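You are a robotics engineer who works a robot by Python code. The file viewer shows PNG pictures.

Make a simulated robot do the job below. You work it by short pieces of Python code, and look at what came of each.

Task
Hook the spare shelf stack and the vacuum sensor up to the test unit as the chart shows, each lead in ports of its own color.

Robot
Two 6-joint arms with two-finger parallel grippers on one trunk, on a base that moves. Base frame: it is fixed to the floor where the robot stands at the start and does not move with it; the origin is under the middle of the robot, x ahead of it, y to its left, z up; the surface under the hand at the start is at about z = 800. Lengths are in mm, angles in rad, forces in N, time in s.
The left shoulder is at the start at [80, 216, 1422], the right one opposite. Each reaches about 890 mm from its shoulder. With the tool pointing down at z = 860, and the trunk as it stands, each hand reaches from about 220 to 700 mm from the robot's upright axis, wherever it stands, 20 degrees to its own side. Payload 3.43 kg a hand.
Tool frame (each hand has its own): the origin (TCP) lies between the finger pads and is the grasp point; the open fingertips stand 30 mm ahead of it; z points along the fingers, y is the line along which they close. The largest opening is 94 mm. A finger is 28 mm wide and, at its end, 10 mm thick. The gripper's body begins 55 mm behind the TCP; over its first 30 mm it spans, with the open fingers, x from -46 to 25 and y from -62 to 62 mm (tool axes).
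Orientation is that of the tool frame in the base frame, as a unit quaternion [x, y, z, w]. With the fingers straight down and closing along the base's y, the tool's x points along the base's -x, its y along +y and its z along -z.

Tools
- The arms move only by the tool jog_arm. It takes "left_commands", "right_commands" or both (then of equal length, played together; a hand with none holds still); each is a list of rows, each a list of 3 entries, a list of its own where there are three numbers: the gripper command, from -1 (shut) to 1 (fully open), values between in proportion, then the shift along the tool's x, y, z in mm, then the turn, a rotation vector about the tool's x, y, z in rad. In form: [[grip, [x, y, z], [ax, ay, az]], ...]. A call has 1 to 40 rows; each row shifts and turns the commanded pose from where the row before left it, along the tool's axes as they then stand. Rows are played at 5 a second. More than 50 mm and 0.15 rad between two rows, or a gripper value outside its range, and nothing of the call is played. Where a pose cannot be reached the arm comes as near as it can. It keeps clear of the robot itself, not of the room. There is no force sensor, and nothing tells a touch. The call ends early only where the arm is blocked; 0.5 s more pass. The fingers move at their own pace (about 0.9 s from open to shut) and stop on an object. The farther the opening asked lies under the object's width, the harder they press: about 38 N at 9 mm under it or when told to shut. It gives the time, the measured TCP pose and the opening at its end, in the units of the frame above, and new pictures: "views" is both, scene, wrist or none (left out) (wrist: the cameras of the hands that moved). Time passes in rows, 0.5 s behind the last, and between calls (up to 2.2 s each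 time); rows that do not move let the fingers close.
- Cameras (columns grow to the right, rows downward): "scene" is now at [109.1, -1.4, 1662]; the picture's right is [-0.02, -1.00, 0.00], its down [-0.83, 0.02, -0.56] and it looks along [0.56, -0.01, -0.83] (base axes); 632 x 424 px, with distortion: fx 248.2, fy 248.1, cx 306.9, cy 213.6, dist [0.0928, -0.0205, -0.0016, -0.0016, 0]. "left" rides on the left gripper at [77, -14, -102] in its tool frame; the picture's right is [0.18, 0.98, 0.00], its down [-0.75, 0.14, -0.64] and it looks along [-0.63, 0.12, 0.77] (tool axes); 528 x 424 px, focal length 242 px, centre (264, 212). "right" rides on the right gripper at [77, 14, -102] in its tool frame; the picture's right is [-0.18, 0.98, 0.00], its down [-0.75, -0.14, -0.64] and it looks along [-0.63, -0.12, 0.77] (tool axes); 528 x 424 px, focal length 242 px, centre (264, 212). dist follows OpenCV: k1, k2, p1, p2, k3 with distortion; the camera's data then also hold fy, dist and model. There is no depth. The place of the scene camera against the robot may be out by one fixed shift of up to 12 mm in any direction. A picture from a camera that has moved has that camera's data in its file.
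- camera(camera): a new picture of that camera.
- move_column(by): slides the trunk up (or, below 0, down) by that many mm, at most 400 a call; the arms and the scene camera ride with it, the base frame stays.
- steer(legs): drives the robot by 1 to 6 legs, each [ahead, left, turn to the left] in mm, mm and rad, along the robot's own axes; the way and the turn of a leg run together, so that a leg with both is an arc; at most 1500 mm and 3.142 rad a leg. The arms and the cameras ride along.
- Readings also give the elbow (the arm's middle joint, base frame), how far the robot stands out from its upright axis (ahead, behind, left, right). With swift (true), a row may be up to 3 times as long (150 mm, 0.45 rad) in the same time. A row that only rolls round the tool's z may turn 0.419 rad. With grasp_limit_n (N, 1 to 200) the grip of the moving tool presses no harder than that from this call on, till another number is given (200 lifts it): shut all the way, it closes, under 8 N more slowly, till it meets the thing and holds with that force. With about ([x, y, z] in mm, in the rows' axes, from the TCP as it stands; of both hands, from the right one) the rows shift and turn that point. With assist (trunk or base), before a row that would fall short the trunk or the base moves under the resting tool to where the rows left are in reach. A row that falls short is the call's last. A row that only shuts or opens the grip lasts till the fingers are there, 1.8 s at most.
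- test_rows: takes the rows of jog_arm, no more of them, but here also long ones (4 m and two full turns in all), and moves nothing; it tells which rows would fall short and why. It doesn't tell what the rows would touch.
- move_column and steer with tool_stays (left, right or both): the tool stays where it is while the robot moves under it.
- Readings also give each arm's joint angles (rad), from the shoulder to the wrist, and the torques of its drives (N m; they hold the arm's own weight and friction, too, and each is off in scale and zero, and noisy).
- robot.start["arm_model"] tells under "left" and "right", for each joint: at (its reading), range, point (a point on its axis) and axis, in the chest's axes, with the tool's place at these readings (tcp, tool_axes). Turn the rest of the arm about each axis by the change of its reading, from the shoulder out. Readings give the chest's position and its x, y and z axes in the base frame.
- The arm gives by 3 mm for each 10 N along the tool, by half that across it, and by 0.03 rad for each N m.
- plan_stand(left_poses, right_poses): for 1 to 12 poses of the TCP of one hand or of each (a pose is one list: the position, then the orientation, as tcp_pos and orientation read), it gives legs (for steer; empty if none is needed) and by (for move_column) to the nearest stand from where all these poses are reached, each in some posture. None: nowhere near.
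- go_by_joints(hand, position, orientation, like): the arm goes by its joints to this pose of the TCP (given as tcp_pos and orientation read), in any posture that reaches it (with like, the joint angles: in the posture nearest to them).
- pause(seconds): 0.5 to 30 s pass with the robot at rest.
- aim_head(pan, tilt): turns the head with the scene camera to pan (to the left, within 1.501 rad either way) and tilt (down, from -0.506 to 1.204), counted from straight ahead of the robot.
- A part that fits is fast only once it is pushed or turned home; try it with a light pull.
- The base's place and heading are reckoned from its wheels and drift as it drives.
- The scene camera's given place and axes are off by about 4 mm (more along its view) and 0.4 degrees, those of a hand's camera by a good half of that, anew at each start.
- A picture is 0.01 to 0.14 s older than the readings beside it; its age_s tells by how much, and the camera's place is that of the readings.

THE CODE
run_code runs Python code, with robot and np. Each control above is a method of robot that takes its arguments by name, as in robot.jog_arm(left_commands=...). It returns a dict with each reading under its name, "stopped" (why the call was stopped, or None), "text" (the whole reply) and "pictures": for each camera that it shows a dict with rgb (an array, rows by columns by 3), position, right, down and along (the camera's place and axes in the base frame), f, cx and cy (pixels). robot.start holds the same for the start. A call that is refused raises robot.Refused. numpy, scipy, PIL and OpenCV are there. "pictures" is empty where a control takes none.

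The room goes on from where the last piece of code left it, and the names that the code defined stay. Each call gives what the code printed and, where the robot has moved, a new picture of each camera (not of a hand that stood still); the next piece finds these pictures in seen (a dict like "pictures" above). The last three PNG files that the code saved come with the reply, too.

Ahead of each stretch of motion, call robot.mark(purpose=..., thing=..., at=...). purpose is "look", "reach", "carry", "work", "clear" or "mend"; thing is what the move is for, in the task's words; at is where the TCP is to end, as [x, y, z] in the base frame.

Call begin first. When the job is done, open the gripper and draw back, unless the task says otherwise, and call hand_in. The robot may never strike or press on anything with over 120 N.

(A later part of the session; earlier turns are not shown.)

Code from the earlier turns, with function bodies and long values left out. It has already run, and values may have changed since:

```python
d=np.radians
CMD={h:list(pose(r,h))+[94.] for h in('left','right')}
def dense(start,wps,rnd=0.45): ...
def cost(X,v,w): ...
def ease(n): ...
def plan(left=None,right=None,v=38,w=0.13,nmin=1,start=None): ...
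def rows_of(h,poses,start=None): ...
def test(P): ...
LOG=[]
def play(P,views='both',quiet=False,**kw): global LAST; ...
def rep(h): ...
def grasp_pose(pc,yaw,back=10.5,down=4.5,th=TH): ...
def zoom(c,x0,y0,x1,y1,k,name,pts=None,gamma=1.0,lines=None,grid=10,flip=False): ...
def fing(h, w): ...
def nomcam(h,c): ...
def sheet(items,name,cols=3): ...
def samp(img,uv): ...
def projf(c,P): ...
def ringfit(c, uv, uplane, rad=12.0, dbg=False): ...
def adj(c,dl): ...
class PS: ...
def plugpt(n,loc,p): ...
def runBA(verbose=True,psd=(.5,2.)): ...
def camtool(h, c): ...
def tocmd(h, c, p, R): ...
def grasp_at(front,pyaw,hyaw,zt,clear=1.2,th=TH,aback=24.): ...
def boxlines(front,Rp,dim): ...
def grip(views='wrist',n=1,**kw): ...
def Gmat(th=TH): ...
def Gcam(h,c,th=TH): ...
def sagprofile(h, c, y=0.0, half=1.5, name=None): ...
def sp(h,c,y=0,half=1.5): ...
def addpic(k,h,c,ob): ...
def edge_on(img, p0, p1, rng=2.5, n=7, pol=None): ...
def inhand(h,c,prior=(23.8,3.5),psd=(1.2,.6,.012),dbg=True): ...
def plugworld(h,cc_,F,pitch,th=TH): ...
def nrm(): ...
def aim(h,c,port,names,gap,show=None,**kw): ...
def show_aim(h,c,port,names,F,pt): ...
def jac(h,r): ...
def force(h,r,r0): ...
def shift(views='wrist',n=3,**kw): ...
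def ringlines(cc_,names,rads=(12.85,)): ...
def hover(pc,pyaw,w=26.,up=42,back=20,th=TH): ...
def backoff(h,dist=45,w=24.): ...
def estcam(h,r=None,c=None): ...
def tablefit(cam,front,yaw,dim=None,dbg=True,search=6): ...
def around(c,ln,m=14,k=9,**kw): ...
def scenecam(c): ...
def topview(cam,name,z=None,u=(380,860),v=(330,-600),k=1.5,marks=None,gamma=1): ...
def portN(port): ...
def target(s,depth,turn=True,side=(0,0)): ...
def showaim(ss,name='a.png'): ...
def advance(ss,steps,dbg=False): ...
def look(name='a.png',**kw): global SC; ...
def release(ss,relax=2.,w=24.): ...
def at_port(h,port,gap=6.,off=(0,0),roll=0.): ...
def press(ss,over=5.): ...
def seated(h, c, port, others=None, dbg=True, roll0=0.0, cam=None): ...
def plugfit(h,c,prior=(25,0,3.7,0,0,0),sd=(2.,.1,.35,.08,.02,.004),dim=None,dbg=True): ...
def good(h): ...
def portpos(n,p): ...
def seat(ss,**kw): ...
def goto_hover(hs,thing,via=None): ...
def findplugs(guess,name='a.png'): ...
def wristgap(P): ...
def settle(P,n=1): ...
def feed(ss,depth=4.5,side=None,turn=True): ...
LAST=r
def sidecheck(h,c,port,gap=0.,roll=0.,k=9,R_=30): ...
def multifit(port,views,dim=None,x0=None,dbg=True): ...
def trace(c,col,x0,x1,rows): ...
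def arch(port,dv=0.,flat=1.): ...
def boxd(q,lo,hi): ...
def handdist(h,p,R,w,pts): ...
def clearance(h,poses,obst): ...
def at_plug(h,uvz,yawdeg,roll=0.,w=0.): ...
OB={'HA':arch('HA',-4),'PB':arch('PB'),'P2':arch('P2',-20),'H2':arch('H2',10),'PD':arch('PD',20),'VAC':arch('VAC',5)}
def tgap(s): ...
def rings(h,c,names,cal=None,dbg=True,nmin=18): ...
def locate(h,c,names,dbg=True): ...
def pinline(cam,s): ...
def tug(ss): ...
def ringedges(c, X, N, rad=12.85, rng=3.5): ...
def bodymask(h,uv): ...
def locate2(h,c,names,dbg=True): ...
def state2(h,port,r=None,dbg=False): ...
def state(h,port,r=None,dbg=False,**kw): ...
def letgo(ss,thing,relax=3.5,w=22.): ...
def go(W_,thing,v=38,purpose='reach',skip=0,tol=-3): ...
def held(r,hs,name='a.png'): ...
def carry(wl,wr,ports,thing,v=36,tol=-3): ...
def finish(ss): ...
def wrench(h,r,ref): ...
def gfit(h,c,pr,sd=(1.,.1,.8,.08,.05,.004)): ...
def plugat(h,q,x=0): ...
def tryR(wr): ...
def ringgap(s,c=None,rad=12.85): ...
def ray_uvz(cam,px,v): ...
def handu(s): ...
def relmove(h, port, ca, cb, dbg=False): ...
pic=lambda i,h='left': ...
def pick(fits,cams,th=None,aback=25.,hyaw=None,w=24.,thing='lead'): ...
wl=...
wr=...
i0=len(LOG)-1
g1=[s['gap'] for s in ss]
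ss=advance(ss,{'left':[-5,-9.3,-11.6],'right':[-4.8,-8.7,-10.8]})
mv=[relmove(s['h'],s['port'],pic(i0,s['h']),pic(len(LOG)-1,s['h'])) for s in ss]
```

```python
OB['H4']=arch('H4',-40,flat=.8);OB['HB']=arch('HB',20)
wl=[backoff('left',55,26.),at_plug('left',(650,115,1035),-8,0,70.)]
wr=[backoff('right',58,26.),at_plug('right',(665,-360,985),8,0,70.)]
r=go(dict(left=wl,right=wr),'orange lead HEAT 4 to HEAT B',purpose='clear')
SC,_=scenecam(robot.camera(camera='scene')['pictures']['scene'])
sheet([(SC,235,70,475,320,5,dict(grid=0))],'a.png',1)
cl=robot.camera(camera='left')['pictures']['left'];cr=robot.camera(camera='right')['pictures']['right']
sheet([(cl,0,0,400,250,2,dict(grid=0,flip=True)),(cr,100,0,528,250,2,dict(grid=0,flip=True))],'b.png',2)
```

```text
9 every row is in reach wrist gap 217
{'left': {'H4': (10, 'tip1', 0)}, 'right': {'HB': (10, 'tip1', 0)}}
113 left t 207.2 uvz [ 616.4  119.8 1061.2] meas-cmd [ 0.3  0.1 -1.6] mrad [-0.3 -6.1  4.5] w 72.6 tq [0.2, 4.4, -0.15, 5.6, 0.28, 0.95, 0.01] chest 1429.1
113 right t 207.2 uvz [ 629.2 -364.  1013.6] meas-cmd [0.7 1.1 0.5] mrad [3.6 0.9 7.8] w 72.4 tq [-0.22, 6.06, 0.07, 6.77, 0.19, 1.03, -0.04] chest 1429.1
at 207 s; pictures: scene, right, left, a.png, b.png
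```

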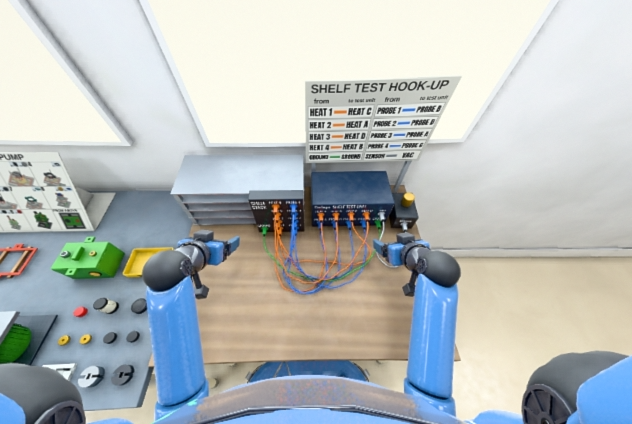

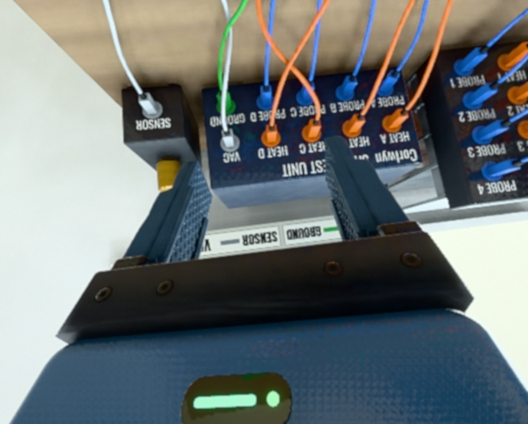

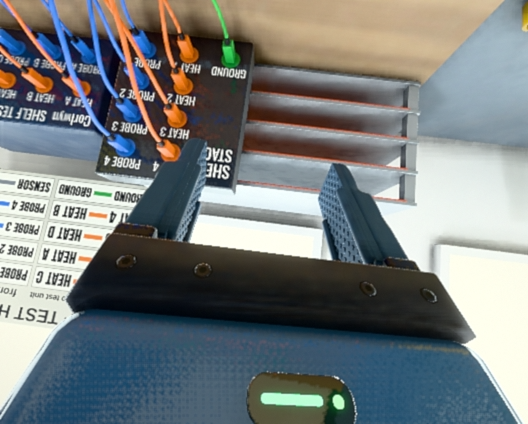

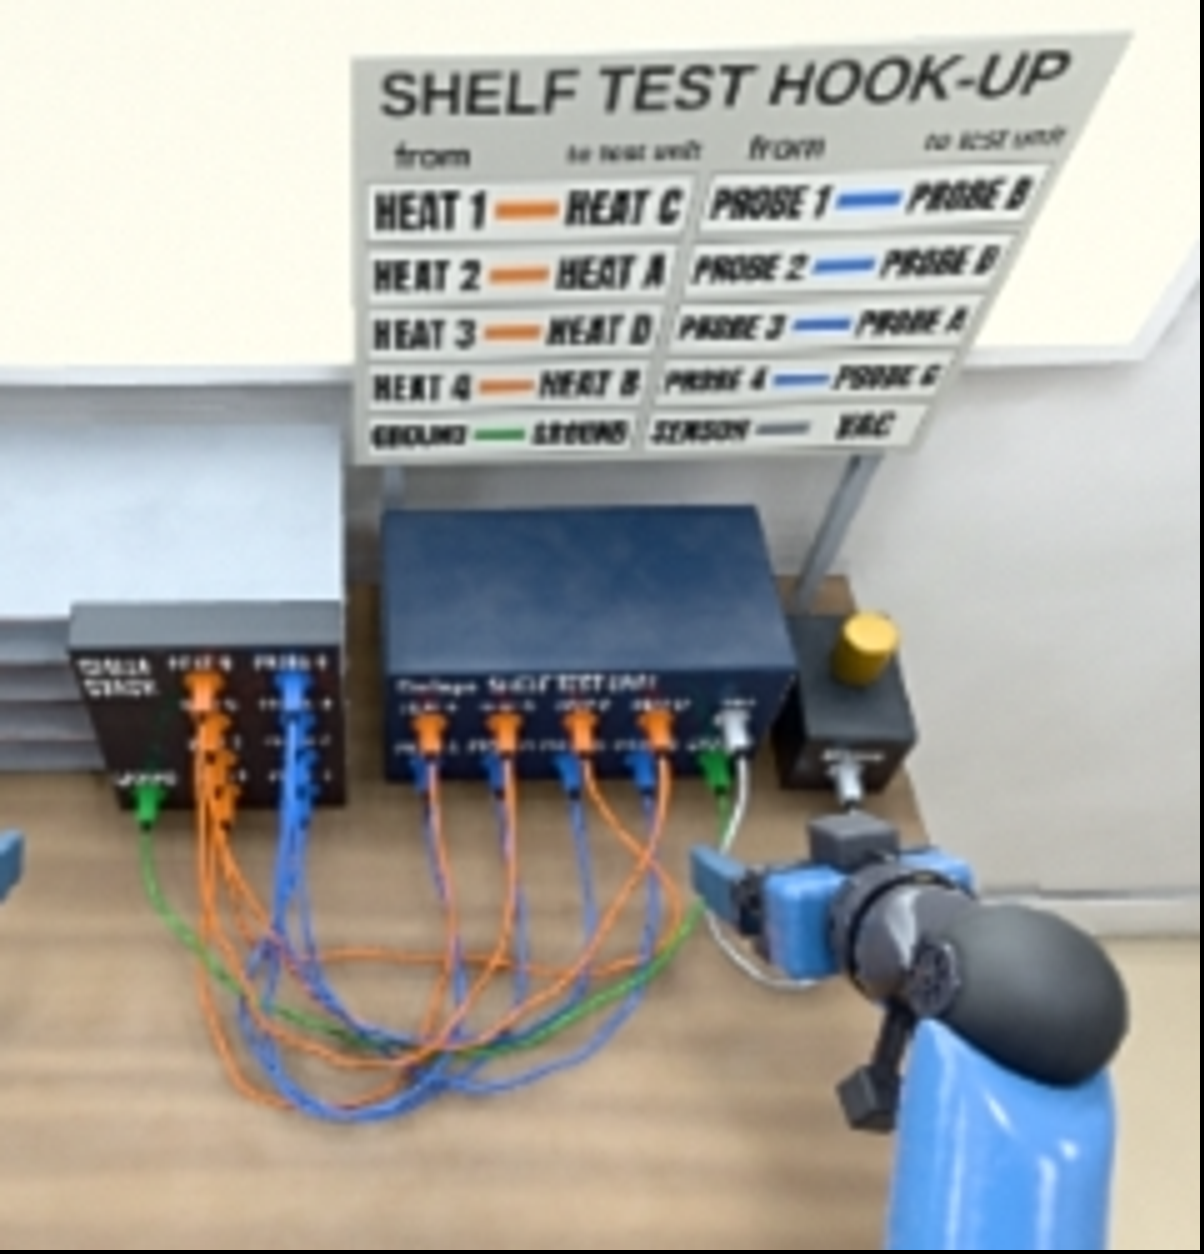

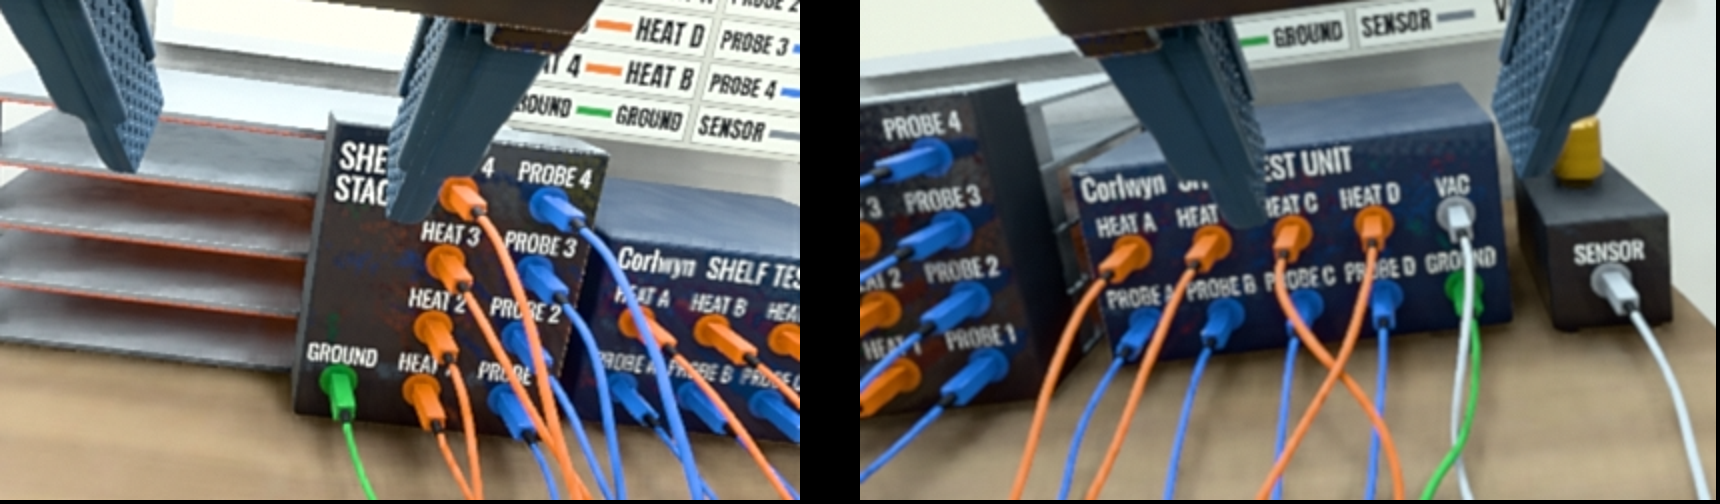

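```python
its=[sidecheck('left',cl,n,k=9,R_=20) for n in('sG','H1','H2','H3','H4')]+[sidecheck('right',cr,n,k=9,R_=20) for n in('P1','P2','P3','P4','SEN')]+[sidecheck('left',cl,'HB',k=9,R_=20)]+[sidecheck('right',cr,n,k=9,R_=20,roll=d(36) if n=='PA' else 0) for n in('HA','HB','PA','PB')]
sheet(its,'a.png',5)
for h in('left','right'): print(h,min((x[0],k) for k,x in clearance(h,[CMD[h]],OB).items()))
```

```text
left (138, 'H4')
right (134, 'VAC')
at 207 s; pictures: a.png
```

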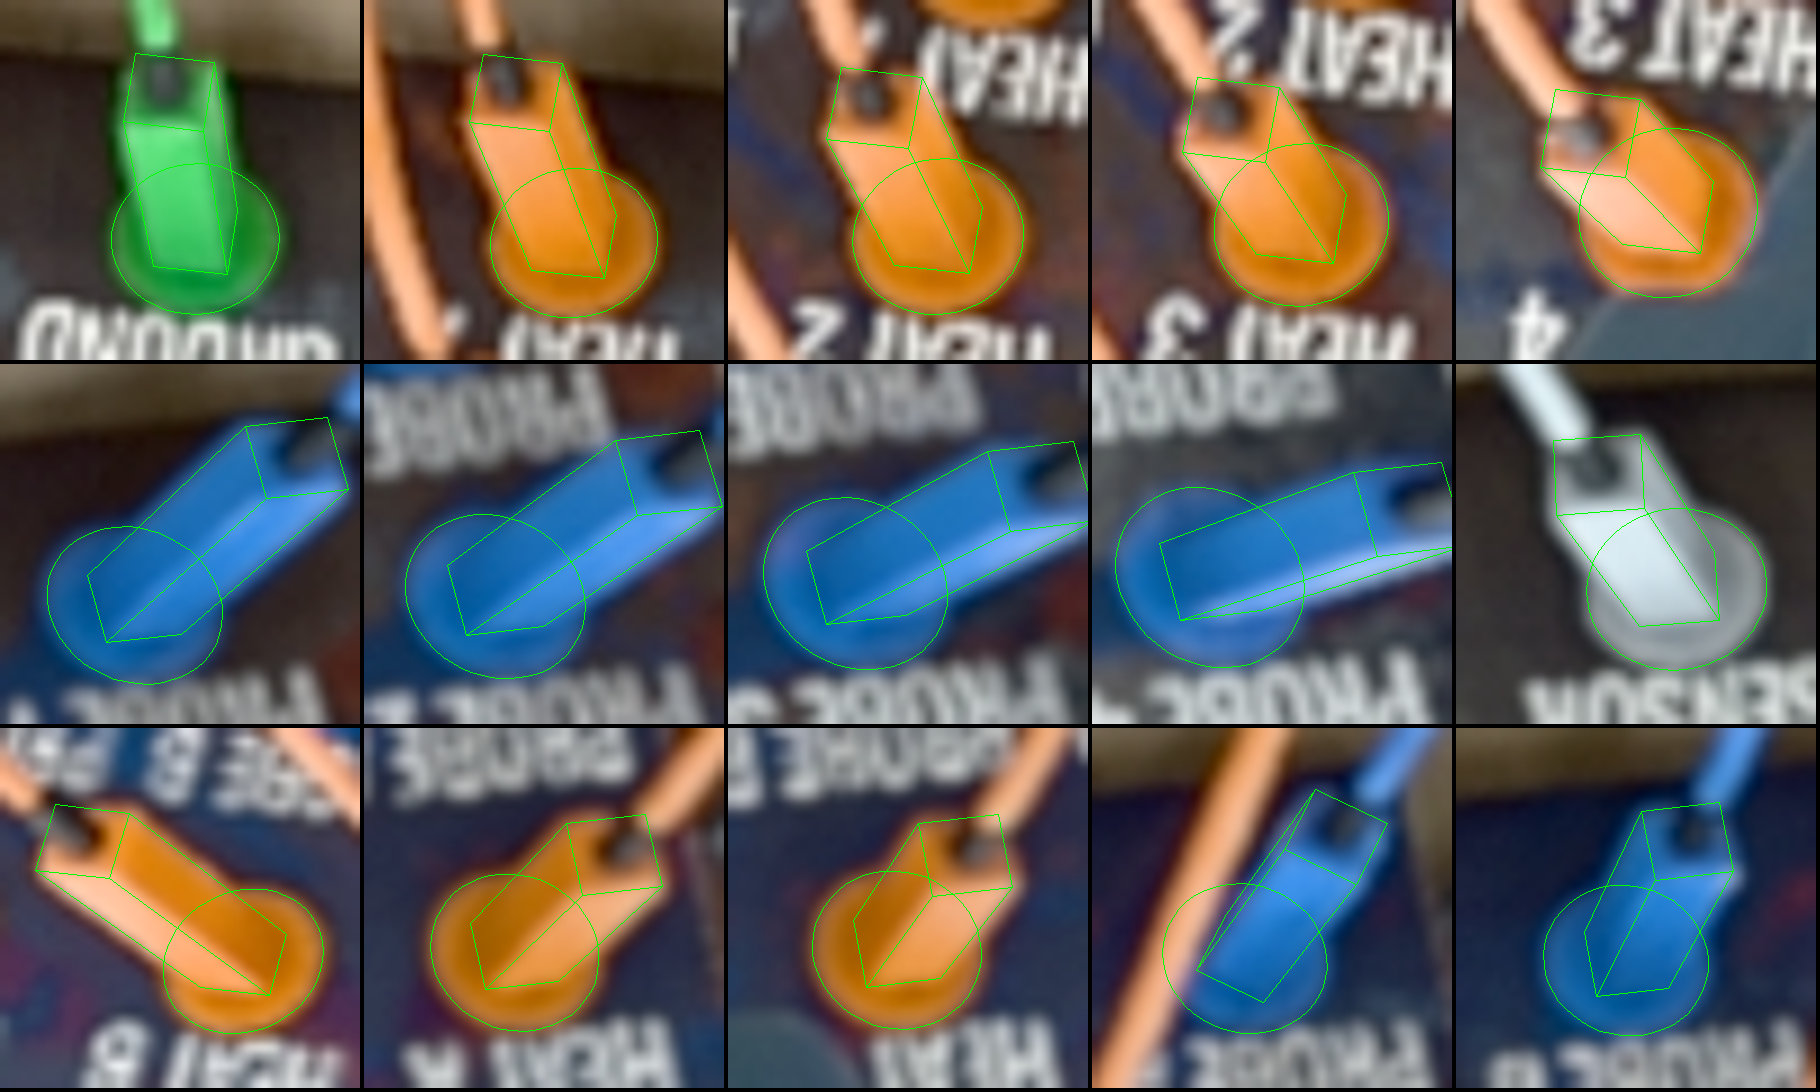

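Request:
hand_in()

```text
Handed in.
```

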